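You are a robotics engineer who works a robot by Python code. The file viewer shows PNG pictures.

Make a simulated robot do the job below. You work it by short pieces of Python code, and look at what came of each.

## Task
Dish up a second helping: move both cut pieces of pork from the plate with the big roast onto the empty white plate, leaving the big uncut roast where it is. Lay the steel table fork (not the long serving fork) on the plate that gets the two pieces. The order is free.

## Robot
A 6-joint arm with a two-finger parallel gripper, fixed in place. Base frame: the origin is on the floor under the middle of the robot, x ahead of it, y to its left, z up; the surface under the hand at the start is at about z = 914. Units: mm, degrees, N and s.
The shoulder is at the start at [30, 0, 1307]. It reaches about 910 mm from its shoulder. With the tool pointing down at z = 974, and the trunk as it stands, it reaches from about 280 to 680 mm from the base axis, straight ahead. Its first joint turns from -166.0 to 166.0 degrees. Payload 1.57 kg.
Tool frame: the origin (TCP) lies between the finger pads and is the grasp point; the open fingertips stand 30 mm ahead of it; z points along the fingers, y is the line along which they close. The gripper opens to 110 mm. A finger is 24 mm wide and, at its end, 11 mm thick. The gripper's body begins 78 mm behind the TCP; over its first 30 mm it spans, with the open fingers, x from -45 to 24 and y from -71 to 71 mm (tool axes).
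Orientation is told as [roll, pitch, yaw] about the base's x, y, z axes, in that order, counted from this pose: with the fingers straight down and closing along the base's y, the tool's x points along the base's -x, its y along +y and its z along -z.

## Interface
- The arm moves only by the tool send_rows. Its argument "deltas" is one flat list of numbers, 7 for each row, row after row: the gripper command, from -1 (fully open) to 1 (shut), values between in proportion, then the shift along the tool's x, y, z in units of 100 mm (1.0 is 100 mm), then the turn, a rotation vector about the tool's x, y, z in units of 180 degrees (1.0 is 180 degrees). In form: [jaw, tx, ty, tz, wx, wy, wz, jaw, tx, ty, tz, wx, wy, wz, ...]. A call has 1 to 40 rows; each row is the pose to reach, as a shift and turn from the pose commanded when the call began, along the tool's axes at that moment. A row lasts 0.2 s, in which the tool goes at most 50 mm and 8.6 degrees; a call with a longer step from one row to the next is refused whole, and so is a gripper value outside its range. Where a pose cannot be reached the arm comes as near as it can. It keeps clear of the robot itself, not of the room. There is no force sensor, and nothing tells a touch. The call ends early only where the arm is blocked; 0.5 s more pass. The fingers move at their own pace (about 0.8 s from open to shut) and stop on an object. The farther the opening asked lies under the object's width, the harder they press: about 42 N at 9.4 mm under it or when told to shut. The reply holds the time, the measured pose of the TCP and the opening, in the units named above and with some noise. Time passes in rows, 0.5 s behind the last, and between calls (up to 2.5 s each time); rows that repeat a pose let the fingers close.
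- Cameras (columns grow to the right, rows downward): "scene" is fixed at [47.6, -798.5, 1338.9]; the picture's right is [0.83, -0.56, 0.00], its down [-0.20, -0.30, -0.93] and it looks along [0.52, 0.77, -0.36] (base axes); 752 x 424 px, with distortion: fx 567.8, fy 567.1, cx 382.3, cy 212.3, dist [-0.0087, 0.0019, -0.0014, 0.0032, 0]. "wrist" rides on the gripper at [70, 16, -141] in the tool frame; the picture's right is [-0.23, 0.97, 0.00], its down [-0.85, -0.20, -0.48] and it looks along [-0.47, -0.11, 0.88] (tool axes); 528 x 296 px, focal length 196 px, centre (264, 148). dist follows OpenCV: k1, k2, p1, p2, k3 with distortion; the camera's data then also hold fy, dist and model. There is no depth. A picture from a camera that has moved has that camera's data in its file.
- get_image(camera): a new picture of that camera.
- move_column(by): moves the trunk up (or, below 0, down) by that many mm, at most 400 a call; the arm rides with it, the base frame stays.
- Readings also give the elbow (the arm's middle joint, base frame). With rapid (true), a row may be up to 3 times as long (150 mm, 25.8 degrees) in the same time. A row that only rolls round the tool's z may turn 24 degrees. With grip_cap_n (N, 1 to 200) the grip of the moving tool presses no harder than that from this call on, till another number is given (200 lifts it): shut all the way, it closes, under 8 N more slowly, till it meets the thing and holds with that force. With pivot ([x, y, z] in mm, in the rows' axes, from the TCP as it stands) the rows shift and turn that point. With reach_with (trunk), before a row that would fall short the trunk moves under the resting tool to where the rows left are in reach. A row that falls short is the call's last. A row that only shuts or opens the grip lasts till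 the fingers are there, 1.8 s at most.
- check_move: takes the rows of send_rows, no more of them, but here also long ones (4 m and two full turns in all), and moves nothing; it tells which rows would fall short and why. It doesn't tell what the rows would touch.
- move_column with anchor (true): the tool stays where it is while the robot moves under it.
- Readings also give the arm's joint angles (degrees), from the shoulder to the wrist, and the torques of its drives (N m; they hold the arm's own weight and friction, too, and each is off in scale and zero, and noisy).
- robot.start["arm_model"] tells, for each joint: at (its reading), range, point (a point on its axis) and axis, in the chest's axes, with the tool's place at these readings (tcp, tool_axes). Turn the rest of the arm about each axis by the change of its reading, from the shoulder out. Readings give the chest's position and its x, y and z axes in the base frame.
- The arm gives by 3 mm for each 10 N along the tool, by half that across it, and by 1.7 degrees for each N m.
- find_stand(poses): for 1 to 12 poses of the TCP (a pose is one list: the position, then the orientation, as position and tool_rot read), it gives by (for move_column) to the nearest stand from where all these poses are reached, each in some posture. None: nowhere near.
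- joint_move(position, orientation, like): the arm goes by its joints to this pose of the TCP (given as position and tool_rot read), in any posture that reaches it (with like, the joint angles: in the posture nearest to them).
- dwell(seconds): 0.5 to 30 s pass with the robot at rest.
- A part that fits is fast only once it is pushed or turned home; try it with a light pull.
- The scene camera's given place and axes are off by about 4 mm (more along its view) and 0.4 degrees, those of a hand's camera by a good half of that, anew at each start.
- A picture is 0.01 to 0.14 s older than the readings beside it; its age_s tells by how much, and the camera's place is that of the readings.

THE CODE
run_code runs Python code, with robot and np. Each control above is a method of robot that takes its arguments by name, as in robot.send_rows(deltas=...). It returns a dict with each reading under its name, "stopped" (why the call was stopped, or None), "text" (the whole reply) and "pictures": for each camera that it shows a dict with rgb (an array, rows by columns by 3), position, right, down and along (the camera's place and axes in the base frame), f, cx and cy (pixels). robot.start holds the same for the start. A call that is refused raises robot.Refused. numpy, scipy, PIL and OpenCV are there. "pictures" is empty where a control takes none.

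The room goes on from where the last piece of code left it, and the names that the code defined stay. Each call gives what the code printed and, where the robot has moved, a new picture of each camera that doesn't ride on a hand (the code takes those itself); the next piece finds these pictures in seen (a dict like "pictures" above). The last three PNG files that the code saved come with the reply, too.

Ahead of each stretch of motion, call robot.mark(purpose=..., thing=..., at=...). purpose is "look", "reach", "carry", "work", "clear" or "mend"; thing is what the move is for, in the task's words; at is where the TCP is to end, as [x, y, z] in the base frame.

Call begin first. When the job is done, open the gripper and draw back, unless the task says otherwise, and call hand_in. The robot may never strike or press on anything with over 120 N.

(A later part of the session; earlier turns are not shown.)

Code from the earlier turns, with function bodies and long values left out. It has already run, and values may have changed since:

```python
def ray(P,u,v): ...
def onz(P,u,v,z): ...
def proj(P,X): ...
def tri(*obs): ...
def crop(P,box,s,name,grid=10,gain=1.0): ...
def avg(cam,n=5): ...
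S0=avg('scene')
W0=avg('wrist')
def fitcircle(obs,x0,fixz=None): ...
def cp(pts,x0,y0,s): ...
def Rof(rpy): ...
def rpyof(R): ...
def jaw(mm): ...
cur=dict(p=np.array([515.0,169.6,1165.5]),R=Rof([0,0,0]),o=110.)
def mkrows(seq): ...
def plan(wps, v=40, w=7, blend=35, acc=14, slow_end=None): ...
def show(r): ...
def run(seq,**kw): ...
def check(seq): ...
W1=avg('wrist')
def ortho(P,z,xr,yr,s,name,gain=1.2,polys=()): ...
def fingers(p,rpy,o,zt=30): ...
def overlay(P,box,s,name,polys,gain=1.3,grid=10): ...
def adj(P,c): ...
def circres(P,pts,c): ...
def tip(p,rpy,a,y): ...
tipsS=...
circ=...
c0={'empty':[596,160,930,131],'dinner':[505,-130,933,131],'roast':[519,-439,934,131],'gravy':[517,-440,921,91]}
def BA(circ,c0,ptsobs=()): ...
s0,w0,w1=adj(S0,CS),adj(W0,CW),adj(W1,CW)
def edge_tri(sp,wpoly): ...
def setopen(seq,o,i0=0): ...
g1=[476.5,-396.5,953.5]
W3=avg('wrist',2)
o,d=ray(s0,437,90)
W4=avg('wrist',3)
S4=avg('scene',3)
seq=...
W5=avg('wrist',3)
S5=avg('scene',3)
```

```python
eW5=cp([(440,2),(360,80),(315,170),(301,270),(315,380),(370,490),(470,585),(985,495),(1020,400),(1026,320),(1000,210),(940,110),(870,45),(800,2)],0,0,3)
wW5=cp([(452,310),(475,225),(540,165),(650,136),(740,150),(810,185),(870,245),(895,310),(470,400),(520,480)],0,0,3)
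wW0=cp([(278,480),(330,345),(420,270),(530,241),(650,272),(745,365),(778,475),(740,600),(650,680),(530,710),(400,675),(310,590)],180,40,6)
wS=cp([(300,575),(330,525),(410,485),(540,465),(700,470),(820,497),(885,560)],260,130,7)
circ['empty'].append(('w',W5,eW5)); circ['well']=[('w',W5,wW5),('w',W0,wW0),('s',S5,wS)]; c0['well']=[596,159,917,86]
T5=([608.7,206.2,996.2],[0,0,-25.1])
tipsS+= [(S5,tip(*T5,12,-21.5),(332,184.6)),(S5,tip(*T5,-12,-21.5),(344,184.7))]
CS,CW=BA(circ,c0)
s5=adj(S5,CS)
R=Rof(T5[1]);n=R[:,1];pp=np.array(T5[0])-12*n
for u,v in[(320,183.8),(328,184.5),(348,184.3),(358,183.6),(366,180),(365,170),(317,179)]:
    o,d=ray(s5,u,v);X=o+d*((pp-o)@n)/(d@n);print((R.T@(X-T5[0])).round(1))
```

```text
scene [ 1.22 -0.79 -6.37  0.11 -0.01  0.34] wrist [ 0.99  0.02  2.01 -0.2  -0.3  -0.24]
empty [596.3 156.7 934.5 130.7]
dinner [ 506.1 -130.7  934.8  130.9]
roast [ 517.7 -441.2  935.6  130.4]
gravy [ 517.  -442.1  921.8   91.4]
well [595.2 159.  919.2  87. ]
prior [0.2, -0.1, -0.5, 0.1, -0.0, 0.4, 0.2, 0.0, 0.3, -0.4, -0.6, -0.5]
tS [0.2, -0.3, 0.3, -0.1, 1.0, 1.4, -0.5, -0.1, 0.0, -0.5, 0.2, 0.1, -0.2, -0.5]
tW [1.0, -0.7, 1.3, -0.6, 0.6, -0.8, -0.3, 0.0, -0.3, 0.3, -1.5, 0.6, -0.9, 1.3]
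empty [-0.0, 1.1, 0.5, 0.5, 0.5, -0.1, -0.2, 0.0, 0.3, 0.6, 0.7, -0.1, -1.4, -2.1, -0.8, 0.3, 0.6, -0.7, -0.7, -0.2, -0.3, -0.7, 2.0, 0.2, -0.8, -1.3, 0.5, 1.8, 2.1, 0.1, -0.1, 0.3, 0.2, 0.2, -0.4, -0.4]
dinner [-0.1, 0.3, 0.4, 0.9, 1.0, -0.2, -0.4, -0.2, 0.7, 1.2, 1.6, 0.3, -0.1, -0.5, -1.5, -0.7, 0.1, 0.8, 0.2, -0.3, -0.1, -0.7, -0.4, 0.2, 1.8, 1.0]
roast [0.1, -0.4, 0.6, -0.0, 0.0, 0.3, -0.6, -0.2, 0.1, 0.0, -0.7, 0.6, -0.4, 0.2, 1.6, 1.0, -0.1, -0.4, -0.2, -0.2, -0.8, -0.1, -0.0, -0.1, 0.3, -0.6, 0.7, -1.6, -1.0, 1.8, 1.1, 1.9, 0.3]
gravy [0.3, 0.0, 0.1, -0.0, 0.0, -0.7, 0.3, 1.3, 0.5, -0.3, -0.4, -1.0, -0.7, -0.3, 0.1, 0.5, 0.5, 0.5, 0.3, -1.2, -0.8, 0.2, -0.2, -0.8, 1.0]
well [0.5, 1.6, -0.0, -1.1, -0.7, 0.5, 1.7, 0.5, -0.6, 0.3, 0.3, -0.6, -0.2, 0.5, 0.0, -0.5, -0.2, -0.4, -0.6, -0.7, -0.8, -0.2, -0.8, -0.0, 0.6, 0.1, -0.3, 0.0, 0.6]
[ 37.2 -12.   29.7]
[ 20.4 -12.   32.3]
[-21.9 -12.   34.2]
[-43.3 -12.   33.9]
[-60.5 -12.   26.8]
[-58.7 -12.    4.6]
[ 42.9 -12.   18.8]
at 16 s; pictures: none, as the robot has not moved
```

```python
seq=setopen(plan([([608,205,952.8],[0,0,-25],0)],v=16,acc=7,slow_end=3),0)
r=run(seq)
robot.mark(purpose='clear',thing='first cut piece of pork',at=[608,205,1010])
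r=run([(cur['p'],cur['R'],46)])
W6=avg('wrist',3);S6=avg('scene',3)
crop(W6,(130,20,390,200),5,'a.png',20,1.3)
crop(S6,(260,130,440,240),7,'b.png',20,1.3)
```

```text
{'stopped': None, 't': 17.1, 'position': [607.5, 204.4, 953.8], 'tool_rot': [0.0, 0.1, -25.1], 'opening': 23.3, 'joint angles': [-19.5, 74.9, 0.0, 52.7, -16.4, 61.4, 28.0], 'joint torques': [0.23, -23.92, -1.17, -5.54, 0.22, -0.41, -0.09], 'chest position': [-0.6, 0.2, 1306.3]}
err [-0.5 -0.6  1. ]
{'stopped': None, 't': 17.8, 'position': [607.5, 204.4, 953.9], 'tool_rot': [0.0, 0.1, -25.1], 'opening': 46.1, 'joint angles': [-19.5, 74.8, 0.0, 52.8, -16.4, 61.4, 28.1], 'joint torques': [-0.2, -24.34, -1.14, -5.41, 0.15, -0.23, -0.15], 'chest position': [-0.5, 0.2, 1306.3]}
err [-0.5 -0.6  1.1]
at 18 s; pictures: scene, a.png, b.png
```

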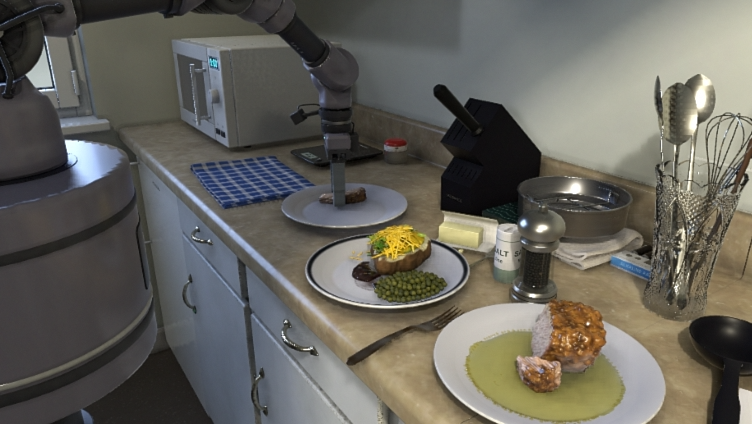

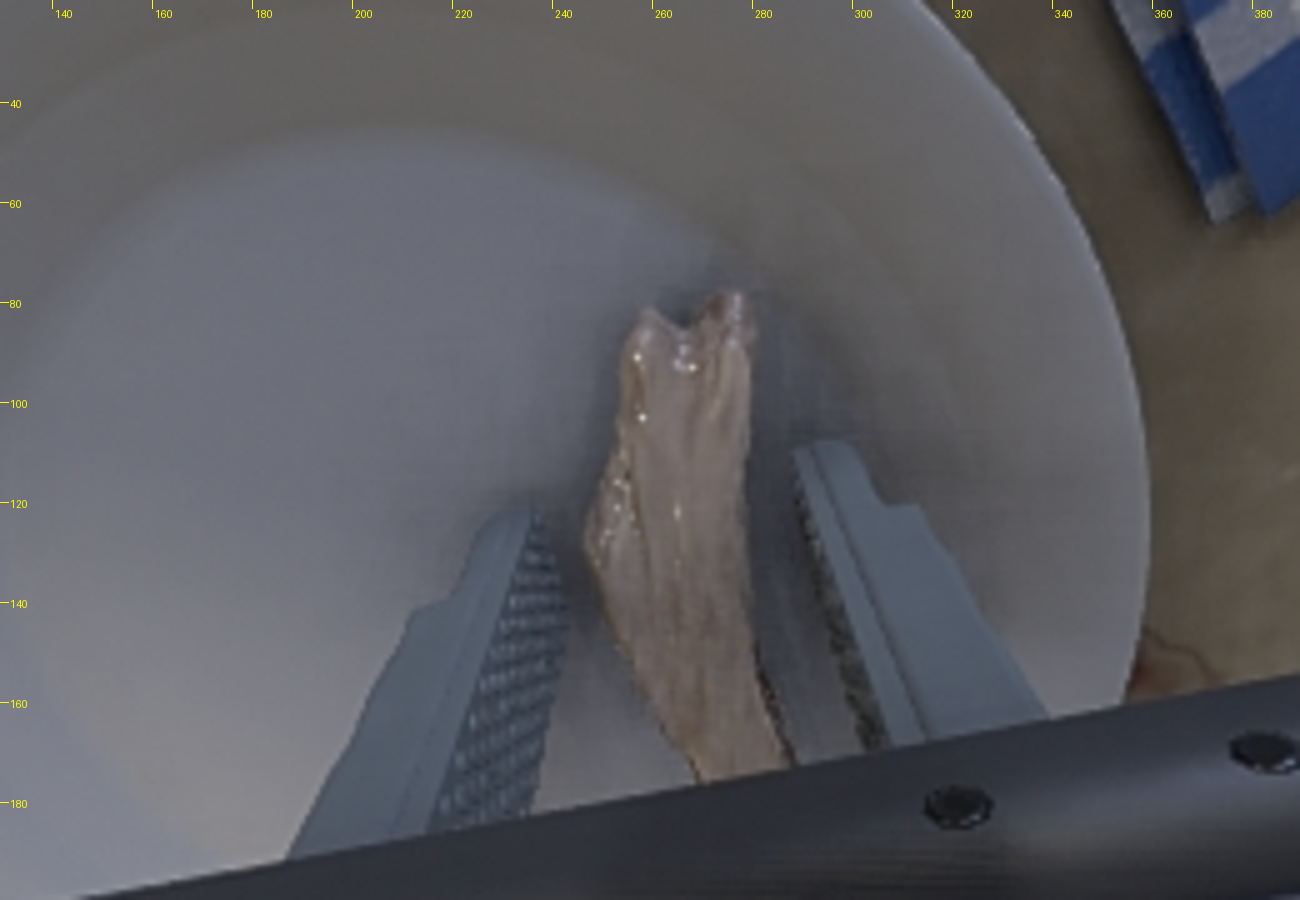

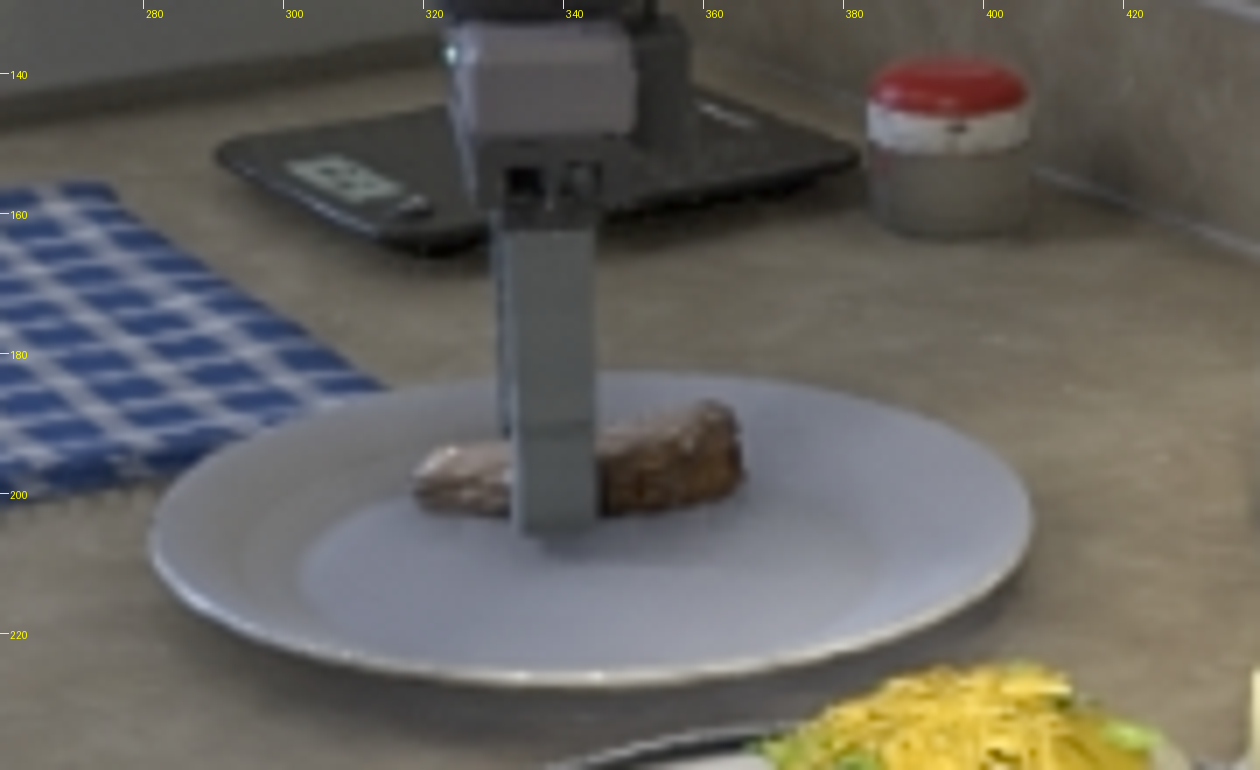

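```python
seq=plan([([608,205,1015],[0,0,-25],46),([585,120,1070],[0,0,-16],46),([520,-150,1078],[0,0,11],46),([488,-380,1062],[0,0,32],46),([491,-449,1040],[0,0,36],46)],v=42,w=7.5,blend=28,acc=11,slow_end=8)
seq=setopen(seq,68,6)
check(seq)
robot.mark(purpose='reach',thing='second cut piece of pork',at=[495,-452,954])
r=run(seq)
W7=avg('wrist',4);S7=avg('scene',3)
crop(W7,(0,0,528,296),3,'a.png',20,1.2)
crop(W7,(200,50,350,170),8,'b.png',10,1.2)
```

```text
22 every row is in reach
{'stopped': None, 't': 22.6, 'position': [489.6, -448.4, 1039.7], 'tool_rot': [0.1, -0.3, 35.8], 'opening': 68.1, 'joint angles': [44.3, 72.3, 0.0, 41.3, -21.9, 78.5, -102.5], 'joint torques': [-0.03, -25.05, -1.05, -6.03, 0.19, -0.2, -0.13], 'chest position': [-0.5, 0.1, 1306.3]}
err [-1.4  0.6 -0.3]
at 23 s; pictures: scene, a.png, b.png
```

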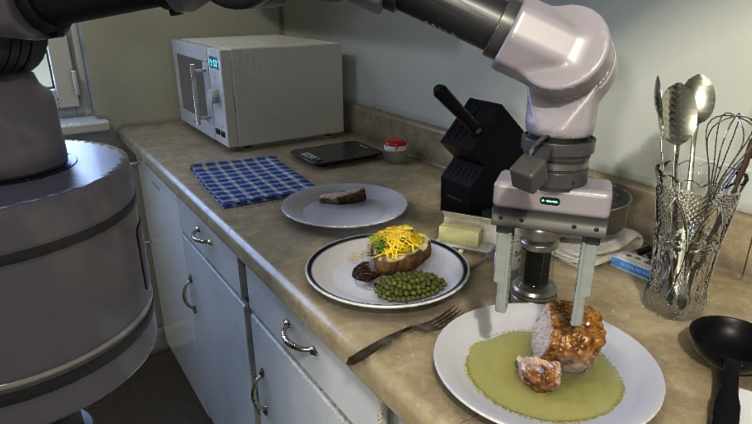

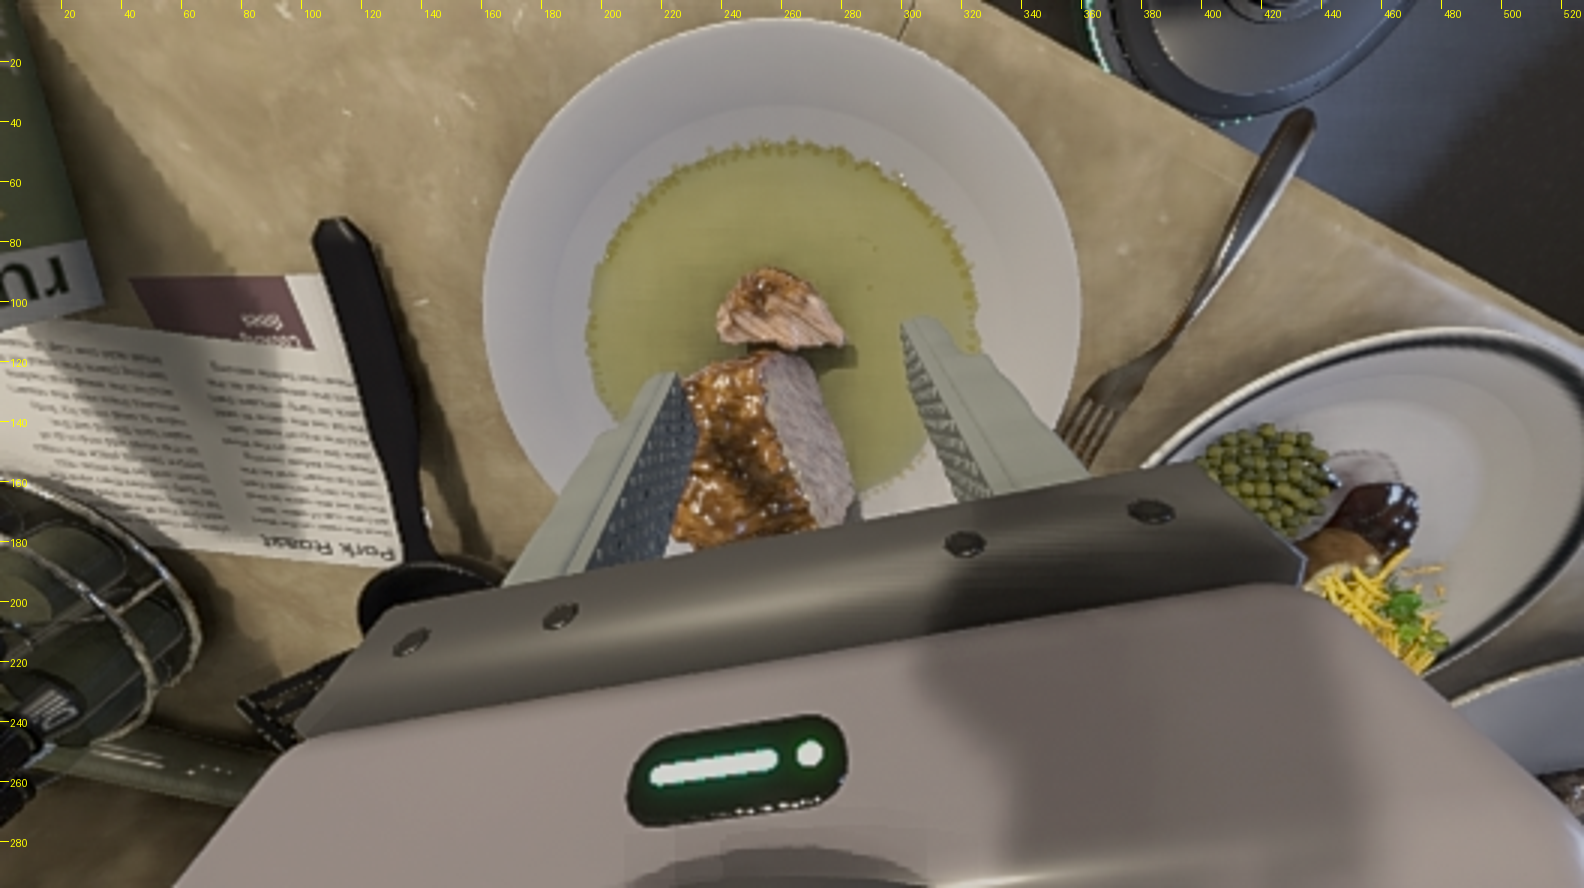

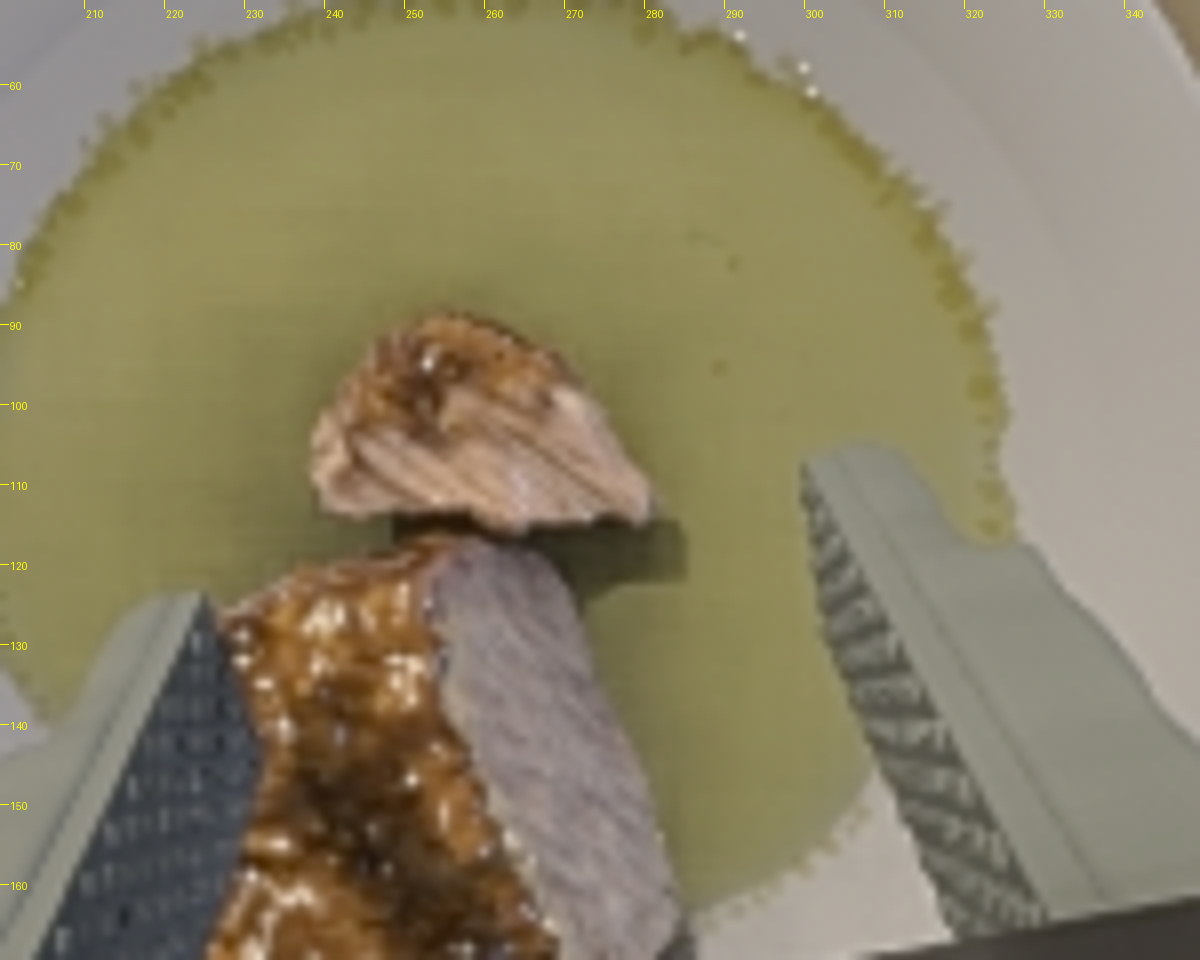

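```python
rW7=cp([(483,310),(500,210),(560,110),(660,40),(770,18),(880,35),(980,100),(1055,200),(1081,300),(1070,390),(505,410),(550,490)],0,0,3)
circ['roast'].append(('w',W7,rW7))
CS,CW=BA(circ,c0)
s0,w0,w1,w4,w7,s7=adj(S0,CS),adj(W0,CW),adj(W1,CW),adj(W4,CW),adj(W7,CW),adj(S7,CS)
print('tip',tri((s0,518,356),(w1,292.5,106),(w7,279.5,113)))
print('right',tri((s0,557,361.5),(w7,241,112.5)))
print('top',tri((s0,536,356),(w7,263,115)))
ortho(w7,940,(440,560),(-510,-390),8,'a.png',polys=fingers([496,-452,954],[0,0,27],68))
ortho(w1,940,(440,560),(-510,-390),8,'b.png',polys=fingers([496,-452,954],[0,0,27],68))
ortho(w4,940,(440,560),(-510,-390),8,'c.png',polys=fingers([496,-452,954],[0,0,27],68))
```

```text
scene [ 1.72 -0.62 -7.86  0.13 -0.03  0.29] wrist [ 1.71 -0.28  1.1  -0.25 -0.19 -0.3 ]
empty [596.9 157.6 934.2 131.2]
dinner [ 506.9 -130.2  934.3  131.2]
roast [ 519.2 -441.4  934.9  130.8]
gravy [ 518.2 -442.4  921.3   91.7]
well [595.7 160.  919.   87.3]
prior [0.2, -0.1, -0.7, 0.2, -0.0, 0.4, 0.4, -0.1, 0.2, -0.5, -0.4, -0.6]
tS [-0.3, -0.3, -0.3, -0.1, 0.5, 1.3, -0.4, -0.0, 0.1, -0.4, 0.2, 0.1, -0.2, -0.5]
tW [0.4, -0.6, 0.7, -0.6, -0.2, -0.5, -0.8, 0.1, -0.8, 0.3, -2.4, 0.8, -1.7, 1.5]
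empty [-0.2, 1.1, 0.6, 0.5, 0.5, -0.1, -0.2, -0.0, 0.3, 0.6, 0.6, -0.3, -1.7, -2.3, -0.8, 0.4, 0.8, -0.4, -0.5, -0.1, -0.5, -0.8, 2.0, 0.2, -0.7, -1.2, 0.6, 1.9, 2.3, 0.2, 0.0, 0.3, 0.2, 0.2, -0.4, -0.5]
dinner [-0.1, 0.3, 0.4, 0.9, 1.0, -0.3, -0.4, -0.1, 0.7, 1.3, 1.6, 0.3, -0.2, -0.5, -1.5, -0.6, 0.1, 0.8, 0.1, -0.4, -0.1, -0.7, -0.4, 0.2, 1.8, 1.0]
roast [0.4, -0.2, 0.7, 0.1, 0.1, 0.4, -0.5, -0.2, 0.0, -0.1, -0.6, 0.8, -0.2, 0.2, 1.6, 1.0, -0.2, -0.5, -0.3, -0.2, -0.7, 0.1, 0.1, 0.0, 0.5, -0.3, 1.0, -1.1, -0.5, 2.1, 1.6, 2.4, 0.4, -0.3, -0.5, 0.2, 0.7, 0.2, 0.0, -2.1, -1.5, -0.4, -0.2, -0.6, 0.7]
gravy [0.3, 0.0, 0.1, -0.0, -0.0, -0.7, 0.2, 1.2, 0.5, -0.3, -0.4, -0.9, -0.6, -0.3, 0.1, 0.4, 0.4, 0.4, 0.2, -1.2, -0.6, 0.4, -0.2, -0.7, 1.1]
well [0.6, 1.6, -0.1, -1.3, -0.8, 0.3, 1.6, 0.4, -0.4, 0.5, 0.1, -0.7, -0.3, 0.5, 0.2, -0.3, 0.0, -0.2, -0.6, -0.7, -1.0, -0.4, -0.9, -0.2, 0.5, 0.0, -0.3, 0.0, 0.7]
tip (array([ 493.1, -424.4,  937.9]), [0.7, 1.2, 0.9])
right (array([ 505.7, -471.1,  953.6]), [0.7, 0.7])
top (array([ 500.6, -445. ,  947.6]), [0.2, 0.2])
at 23 s; pictures: a.png, b.png, c.png
```

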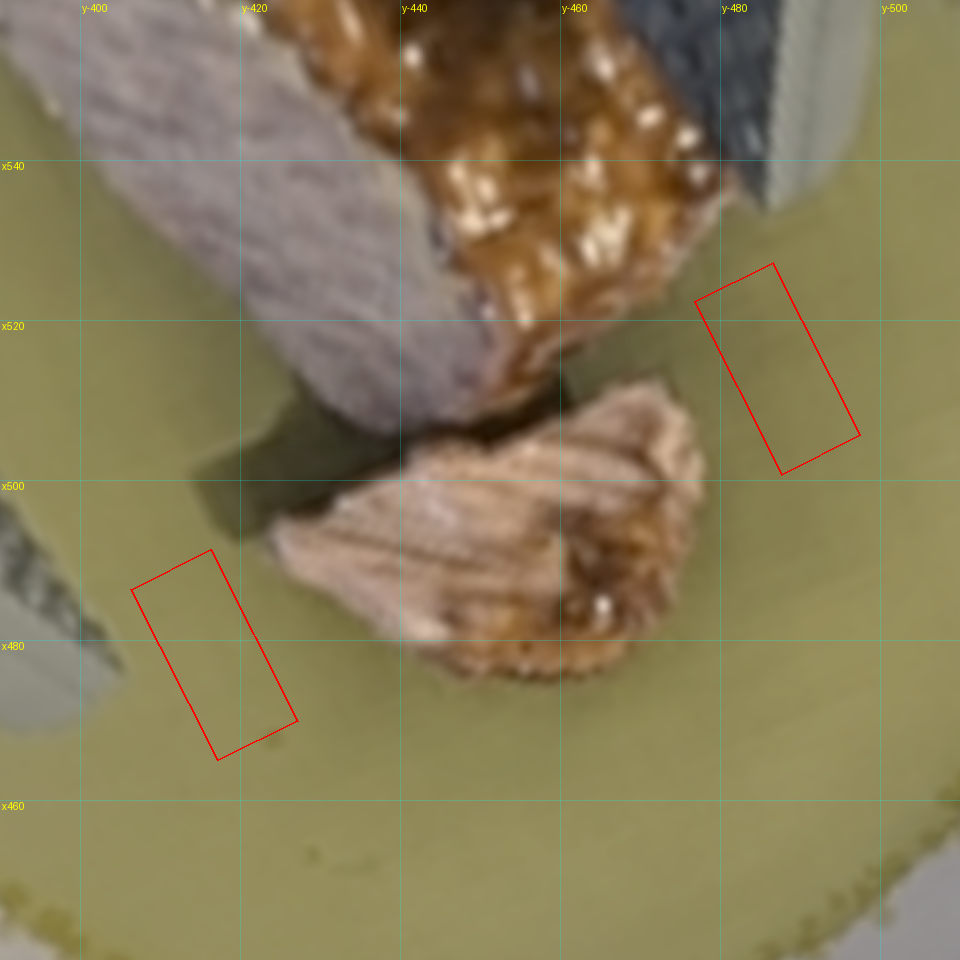

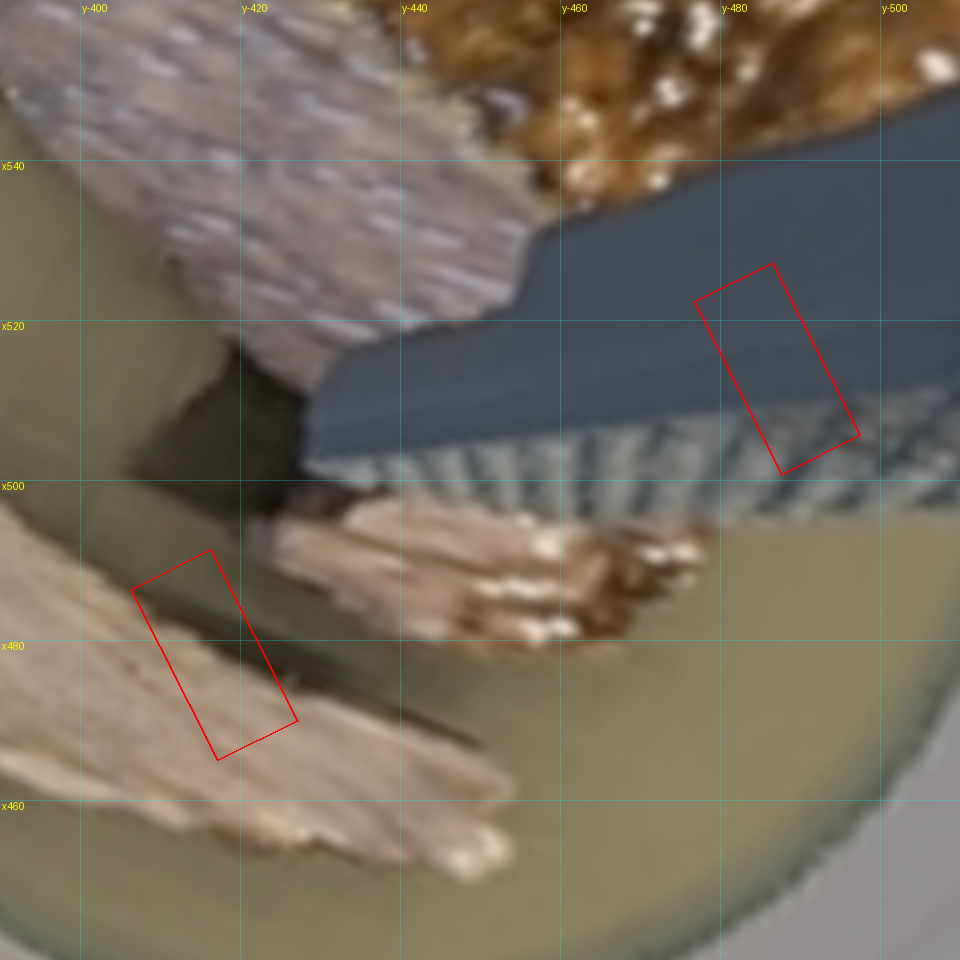

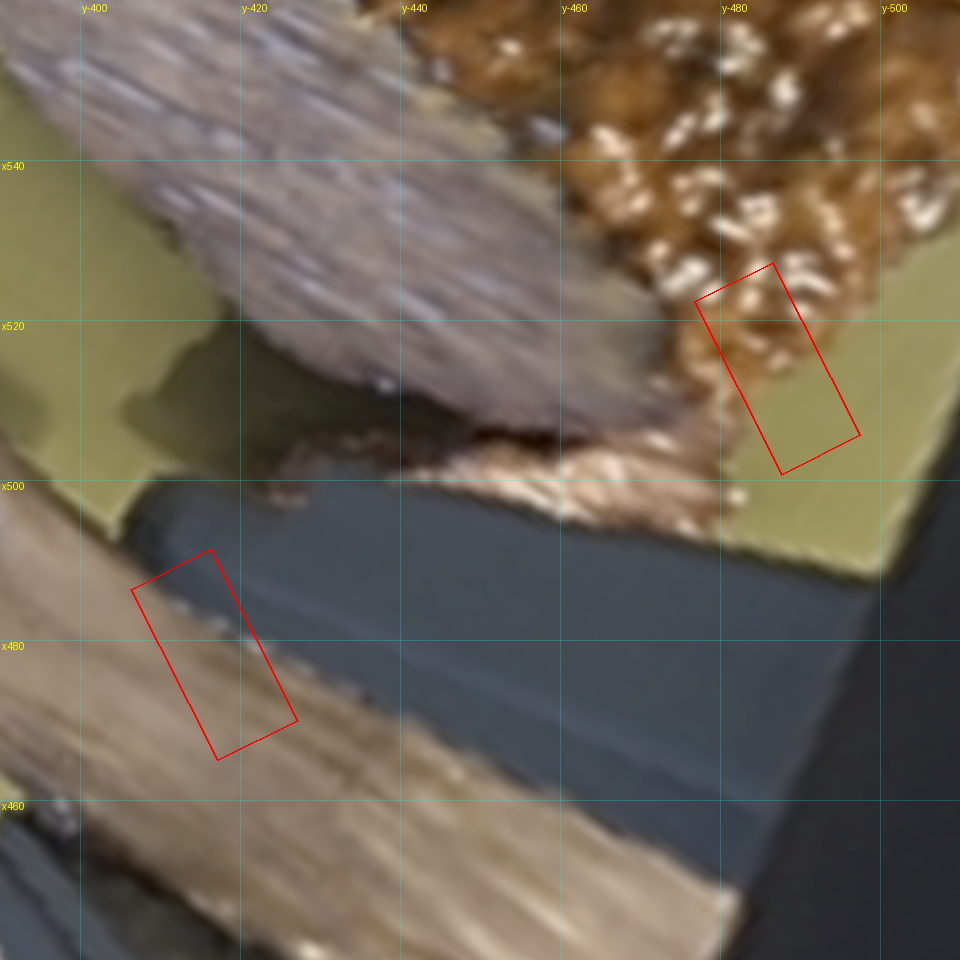

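```python
g2=[495,-450.5,953.2]
seq=setopen(plan([([494.5,-450.5,995],[0,0,11],68),(g2,[0,0,11],68)],v=22,w=6,blend=15,acc=8,slow_end=4),68)
check(seq)
r=run(seq)
W8=avg('wrist',3);S8=avg('scene',3)
crop(W8,(170,50,370,190),6,'a.png',20,1.2)
crop(S8,(470,310,620,410),8,'b.png',20,1.1)
```

```text
10 every row is in reach
{'stopped': None, 't': 24.9, 'position': [494.7, -450.4, 954.9], 'tool_rot': [0.2, 0.1, 11.0], 'opening': 68.1, 'joint angles': [44.1, 85.5, 0.0, 29.4, -21.7, 76.9, -76.7], 'joint torques': [-0.19, -26.01, -1.36, -6.28, 0.2, -0.21, -0.05], 'chest position': [-0.5, 0.2, 1306.3]}
err [-0.3  0.1  1.7]
at 25 s; pictures: scene, a.png, b.png
```

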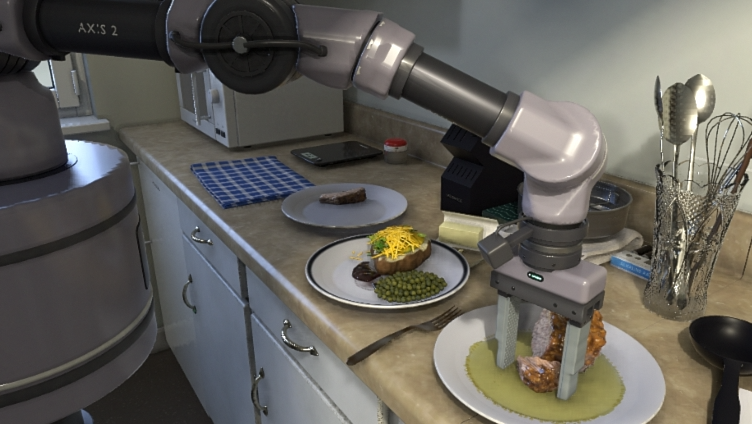

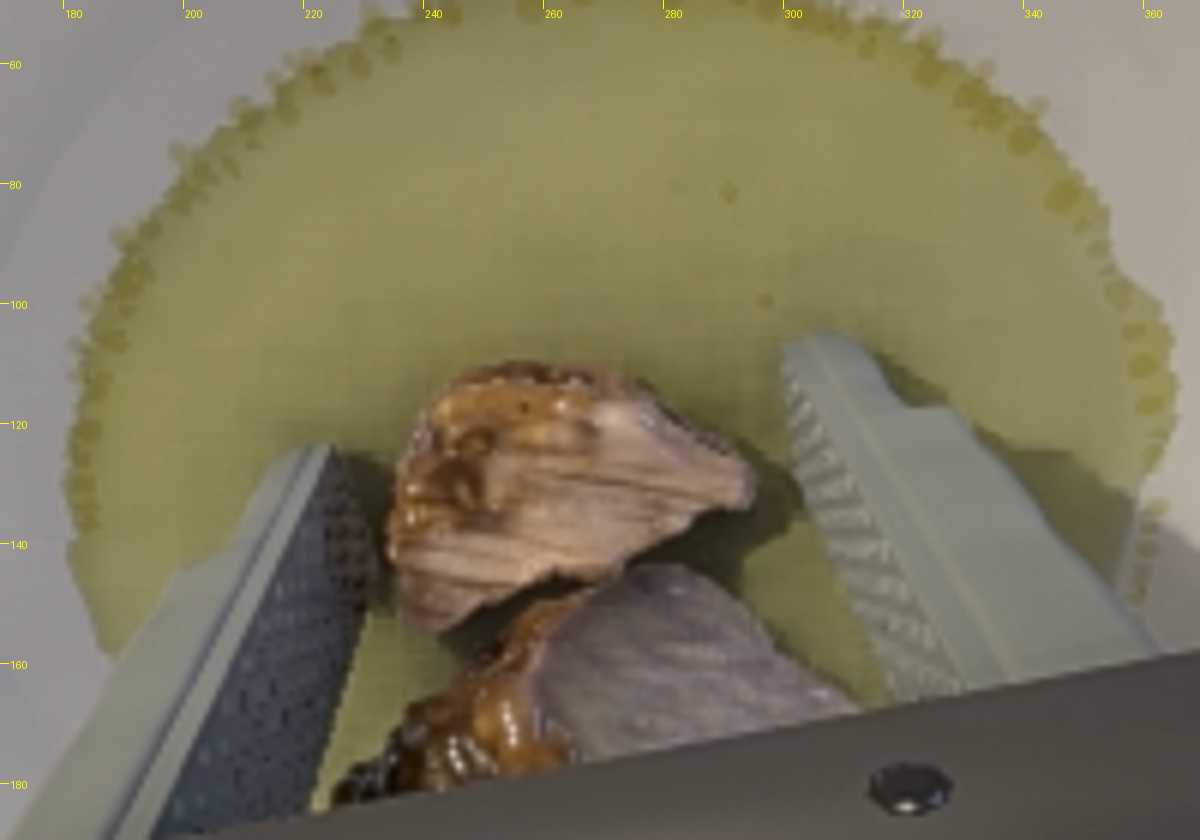

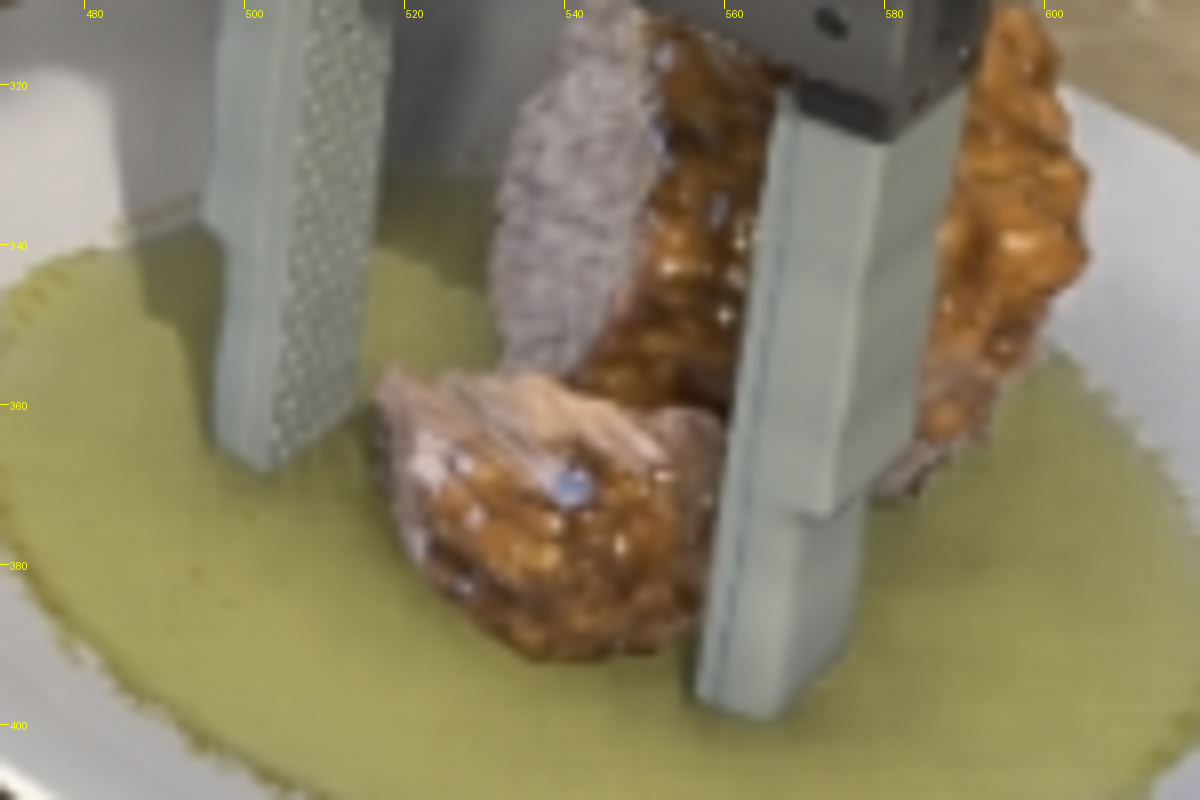

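```python
r=run([(cur['p'],cur['R'],0)],grip_cap_n=8)
W9=avg('wrist',3);S9=avg('scene',3)
crop(W9,(170,50,370,190),6,'a.png',20,1.2)
crop(S9,(470,310,620,410),8,'b.png',20,1.1)
```

```text
{'stopped': None, 't': 27.4, 'position': [494.9, -450.4, 955.3], 'tool_rot': [0.2, 0.0, 11.0], 'opening': 41.5, 'joint angles': [44.1, 85.4, 0.0, 29.6, -21.6, 76.8, -76.7], 'joint torques': [0.09, -24.7, -0.98, -6.09, 0.08, -0.2, -0.18], 'chest position': [-0.5, 0.2, 1306.3]}
err [-0.1  0.1  2.1]
at 27 s; pictures: scene, a.png, b.png
```

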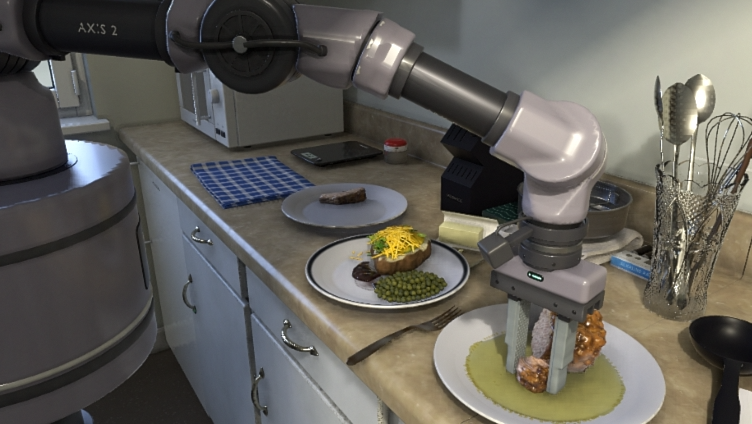

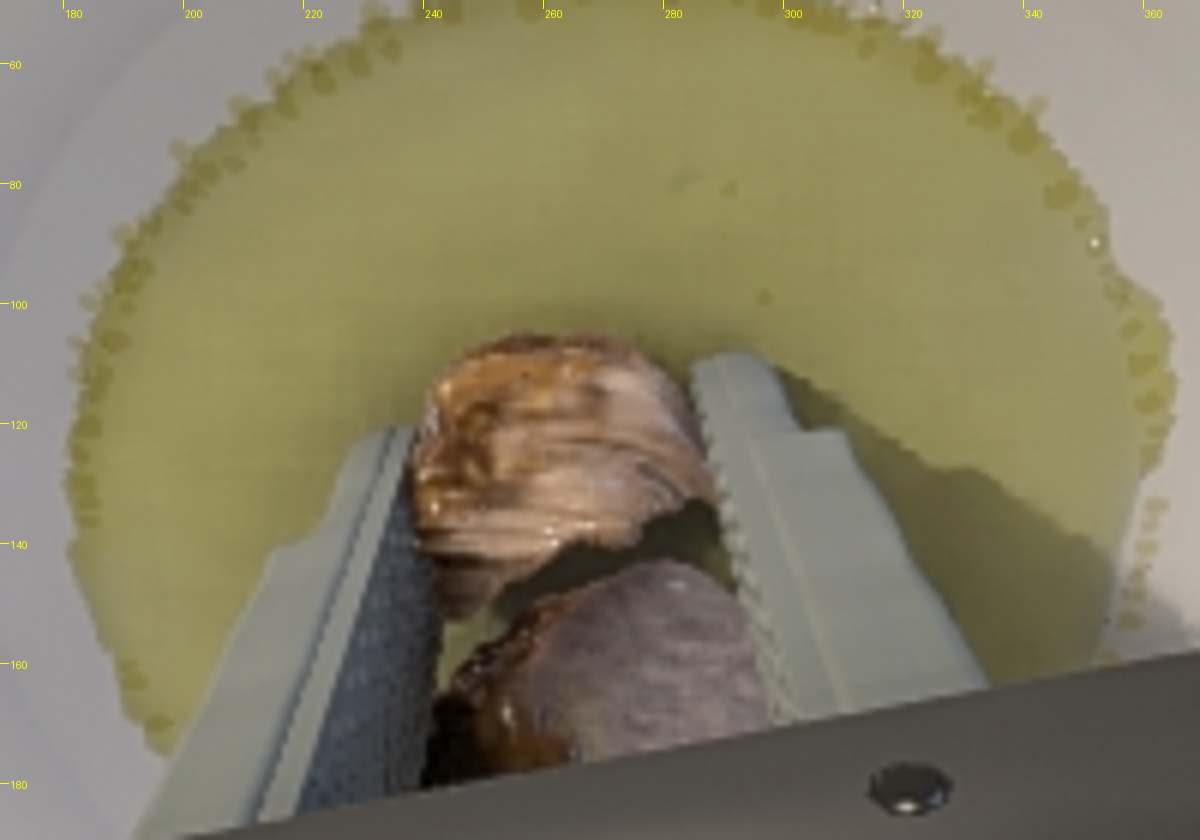

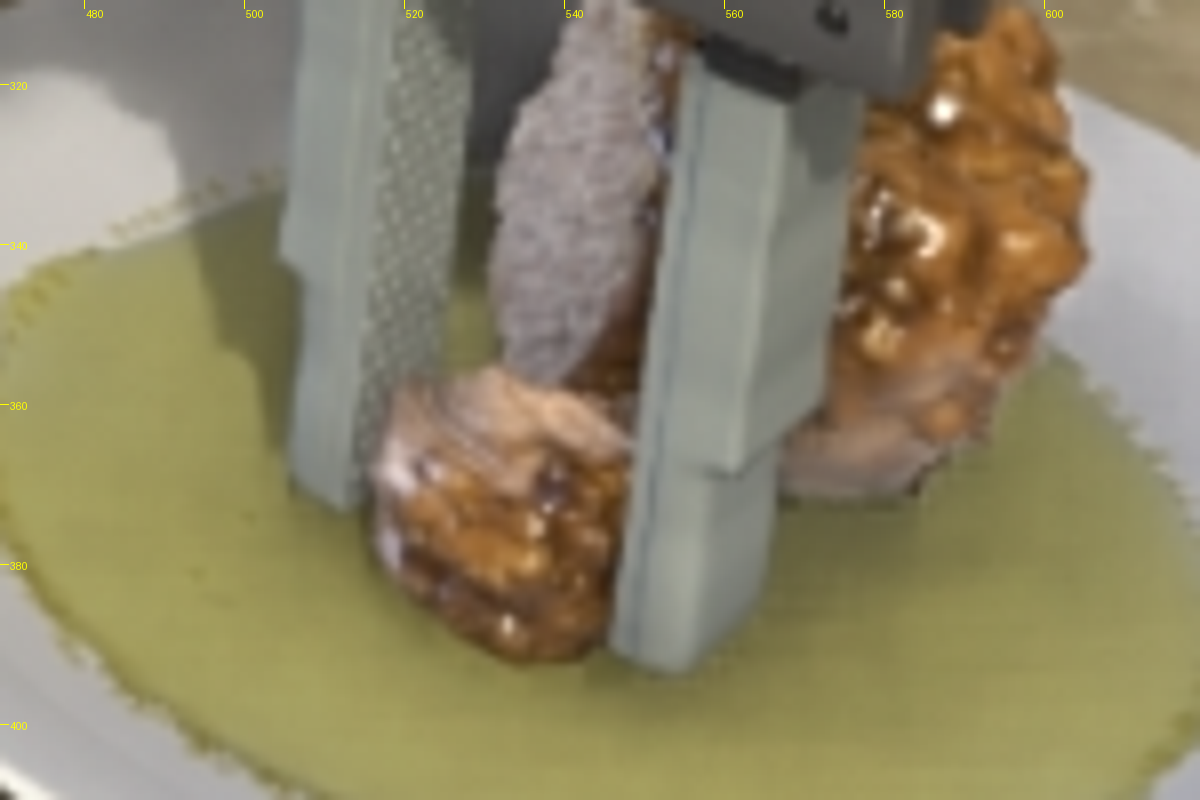

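```python
robot.mark(purpose='carry',thing='second cut piece of pork',at=[607,157,954])
seq=setopen(plan([([487,-447,1020],[0,0,11],0)],v=18,acc=6),0)
r=run(seq)
W10=avg('wrist',3);S10=avg('scene',2)
crop(W10,(170,50,370,190),6,'a.png',20,1.2)
crop(S10,(470,270,620,400),7,'b.png',20,1.1)
```

```text
{'stopped': None, 't': 29.1, 'position': [486.3, -446.5, 1020.5], 'tool_rot': [0.2, 0.0, 11.0], 'opening': 39.3, 'joint angles': [44.4, 73.2, 0.0, 43.1, -21.1, 75.3, -76.4], 'joint torques': [0.29, -24.52, -1.56, -6.1, 0.11, -0.24, -0.2], 'chest position': [-0.5, 0.1, 1306.3]}
err [-0.7  0.5  0.5]
at 30 s; pictures: scene, a.png, b.png
```

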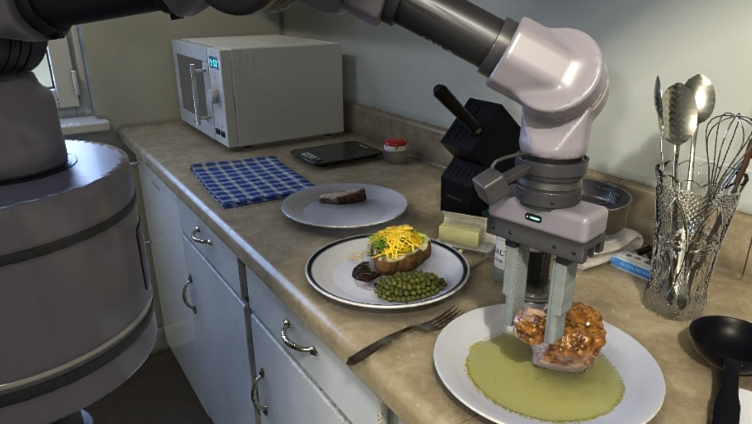

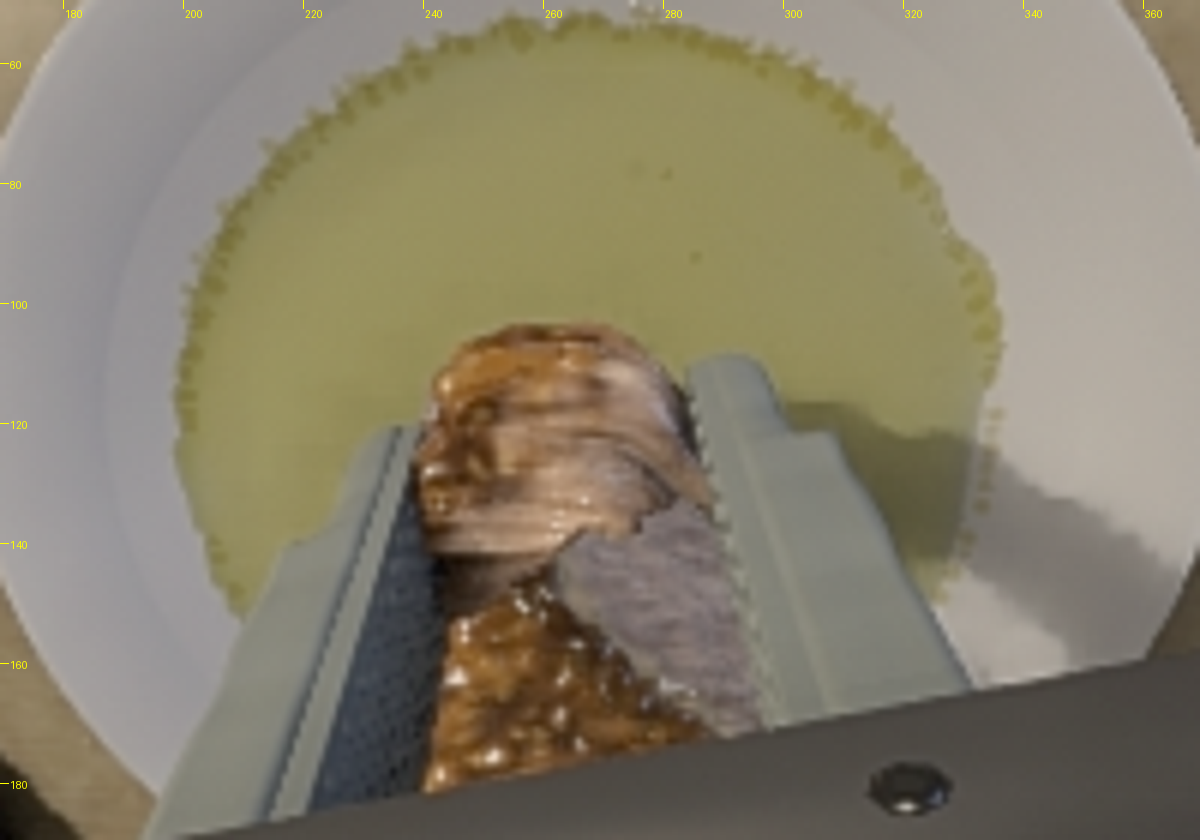

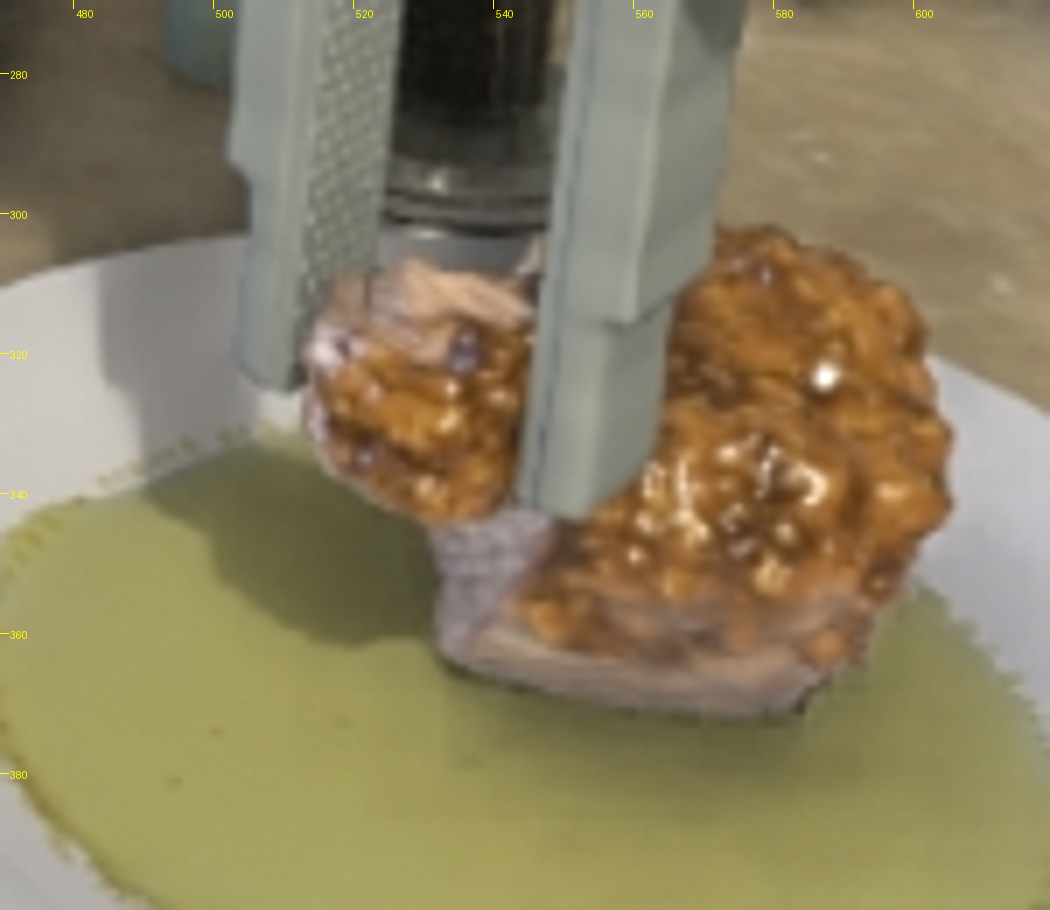

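```python
seq=setopen(plan([([488,-400,1060],[0,0,15],0),([540,-110,1075],[0,0,42],0),([602,130,1040],[0,0,63],0),([610,160,985],[0,0,65],0)],v=38,w=7,blend=40,acc=9,slow_end=7),0)
check(seq)
r=run(seq)
W11=avg('wrist',2);S11=avg('scene',2)
crop(W11,(100,0,430,200),4,'a.png',20,1.3)
crop(S11,(260,130,440,240),7,'b.png',20,1.3)
```

```text
22 every row is in reach
{'stopped': None, 't': 34.9, 'position': [609.2, 161.2, 984.8], 'tool_rot': [0.0, 0.1, 64.8], 'opening': 39.3, 'joint angles': [-15.5, 68.4, 0.0, 60.6, -16.1, 59.7, -65.3], 'joint torques': [0.4, -24.22, -1.34, -5.16, 0.23, -0.22, -0.17], 'chest position': [-0.5, 0.3, 1306.3]}
err [-0.8  1.2 -0.2]
at 35 s; pictures: scene, a.png, b.png
```

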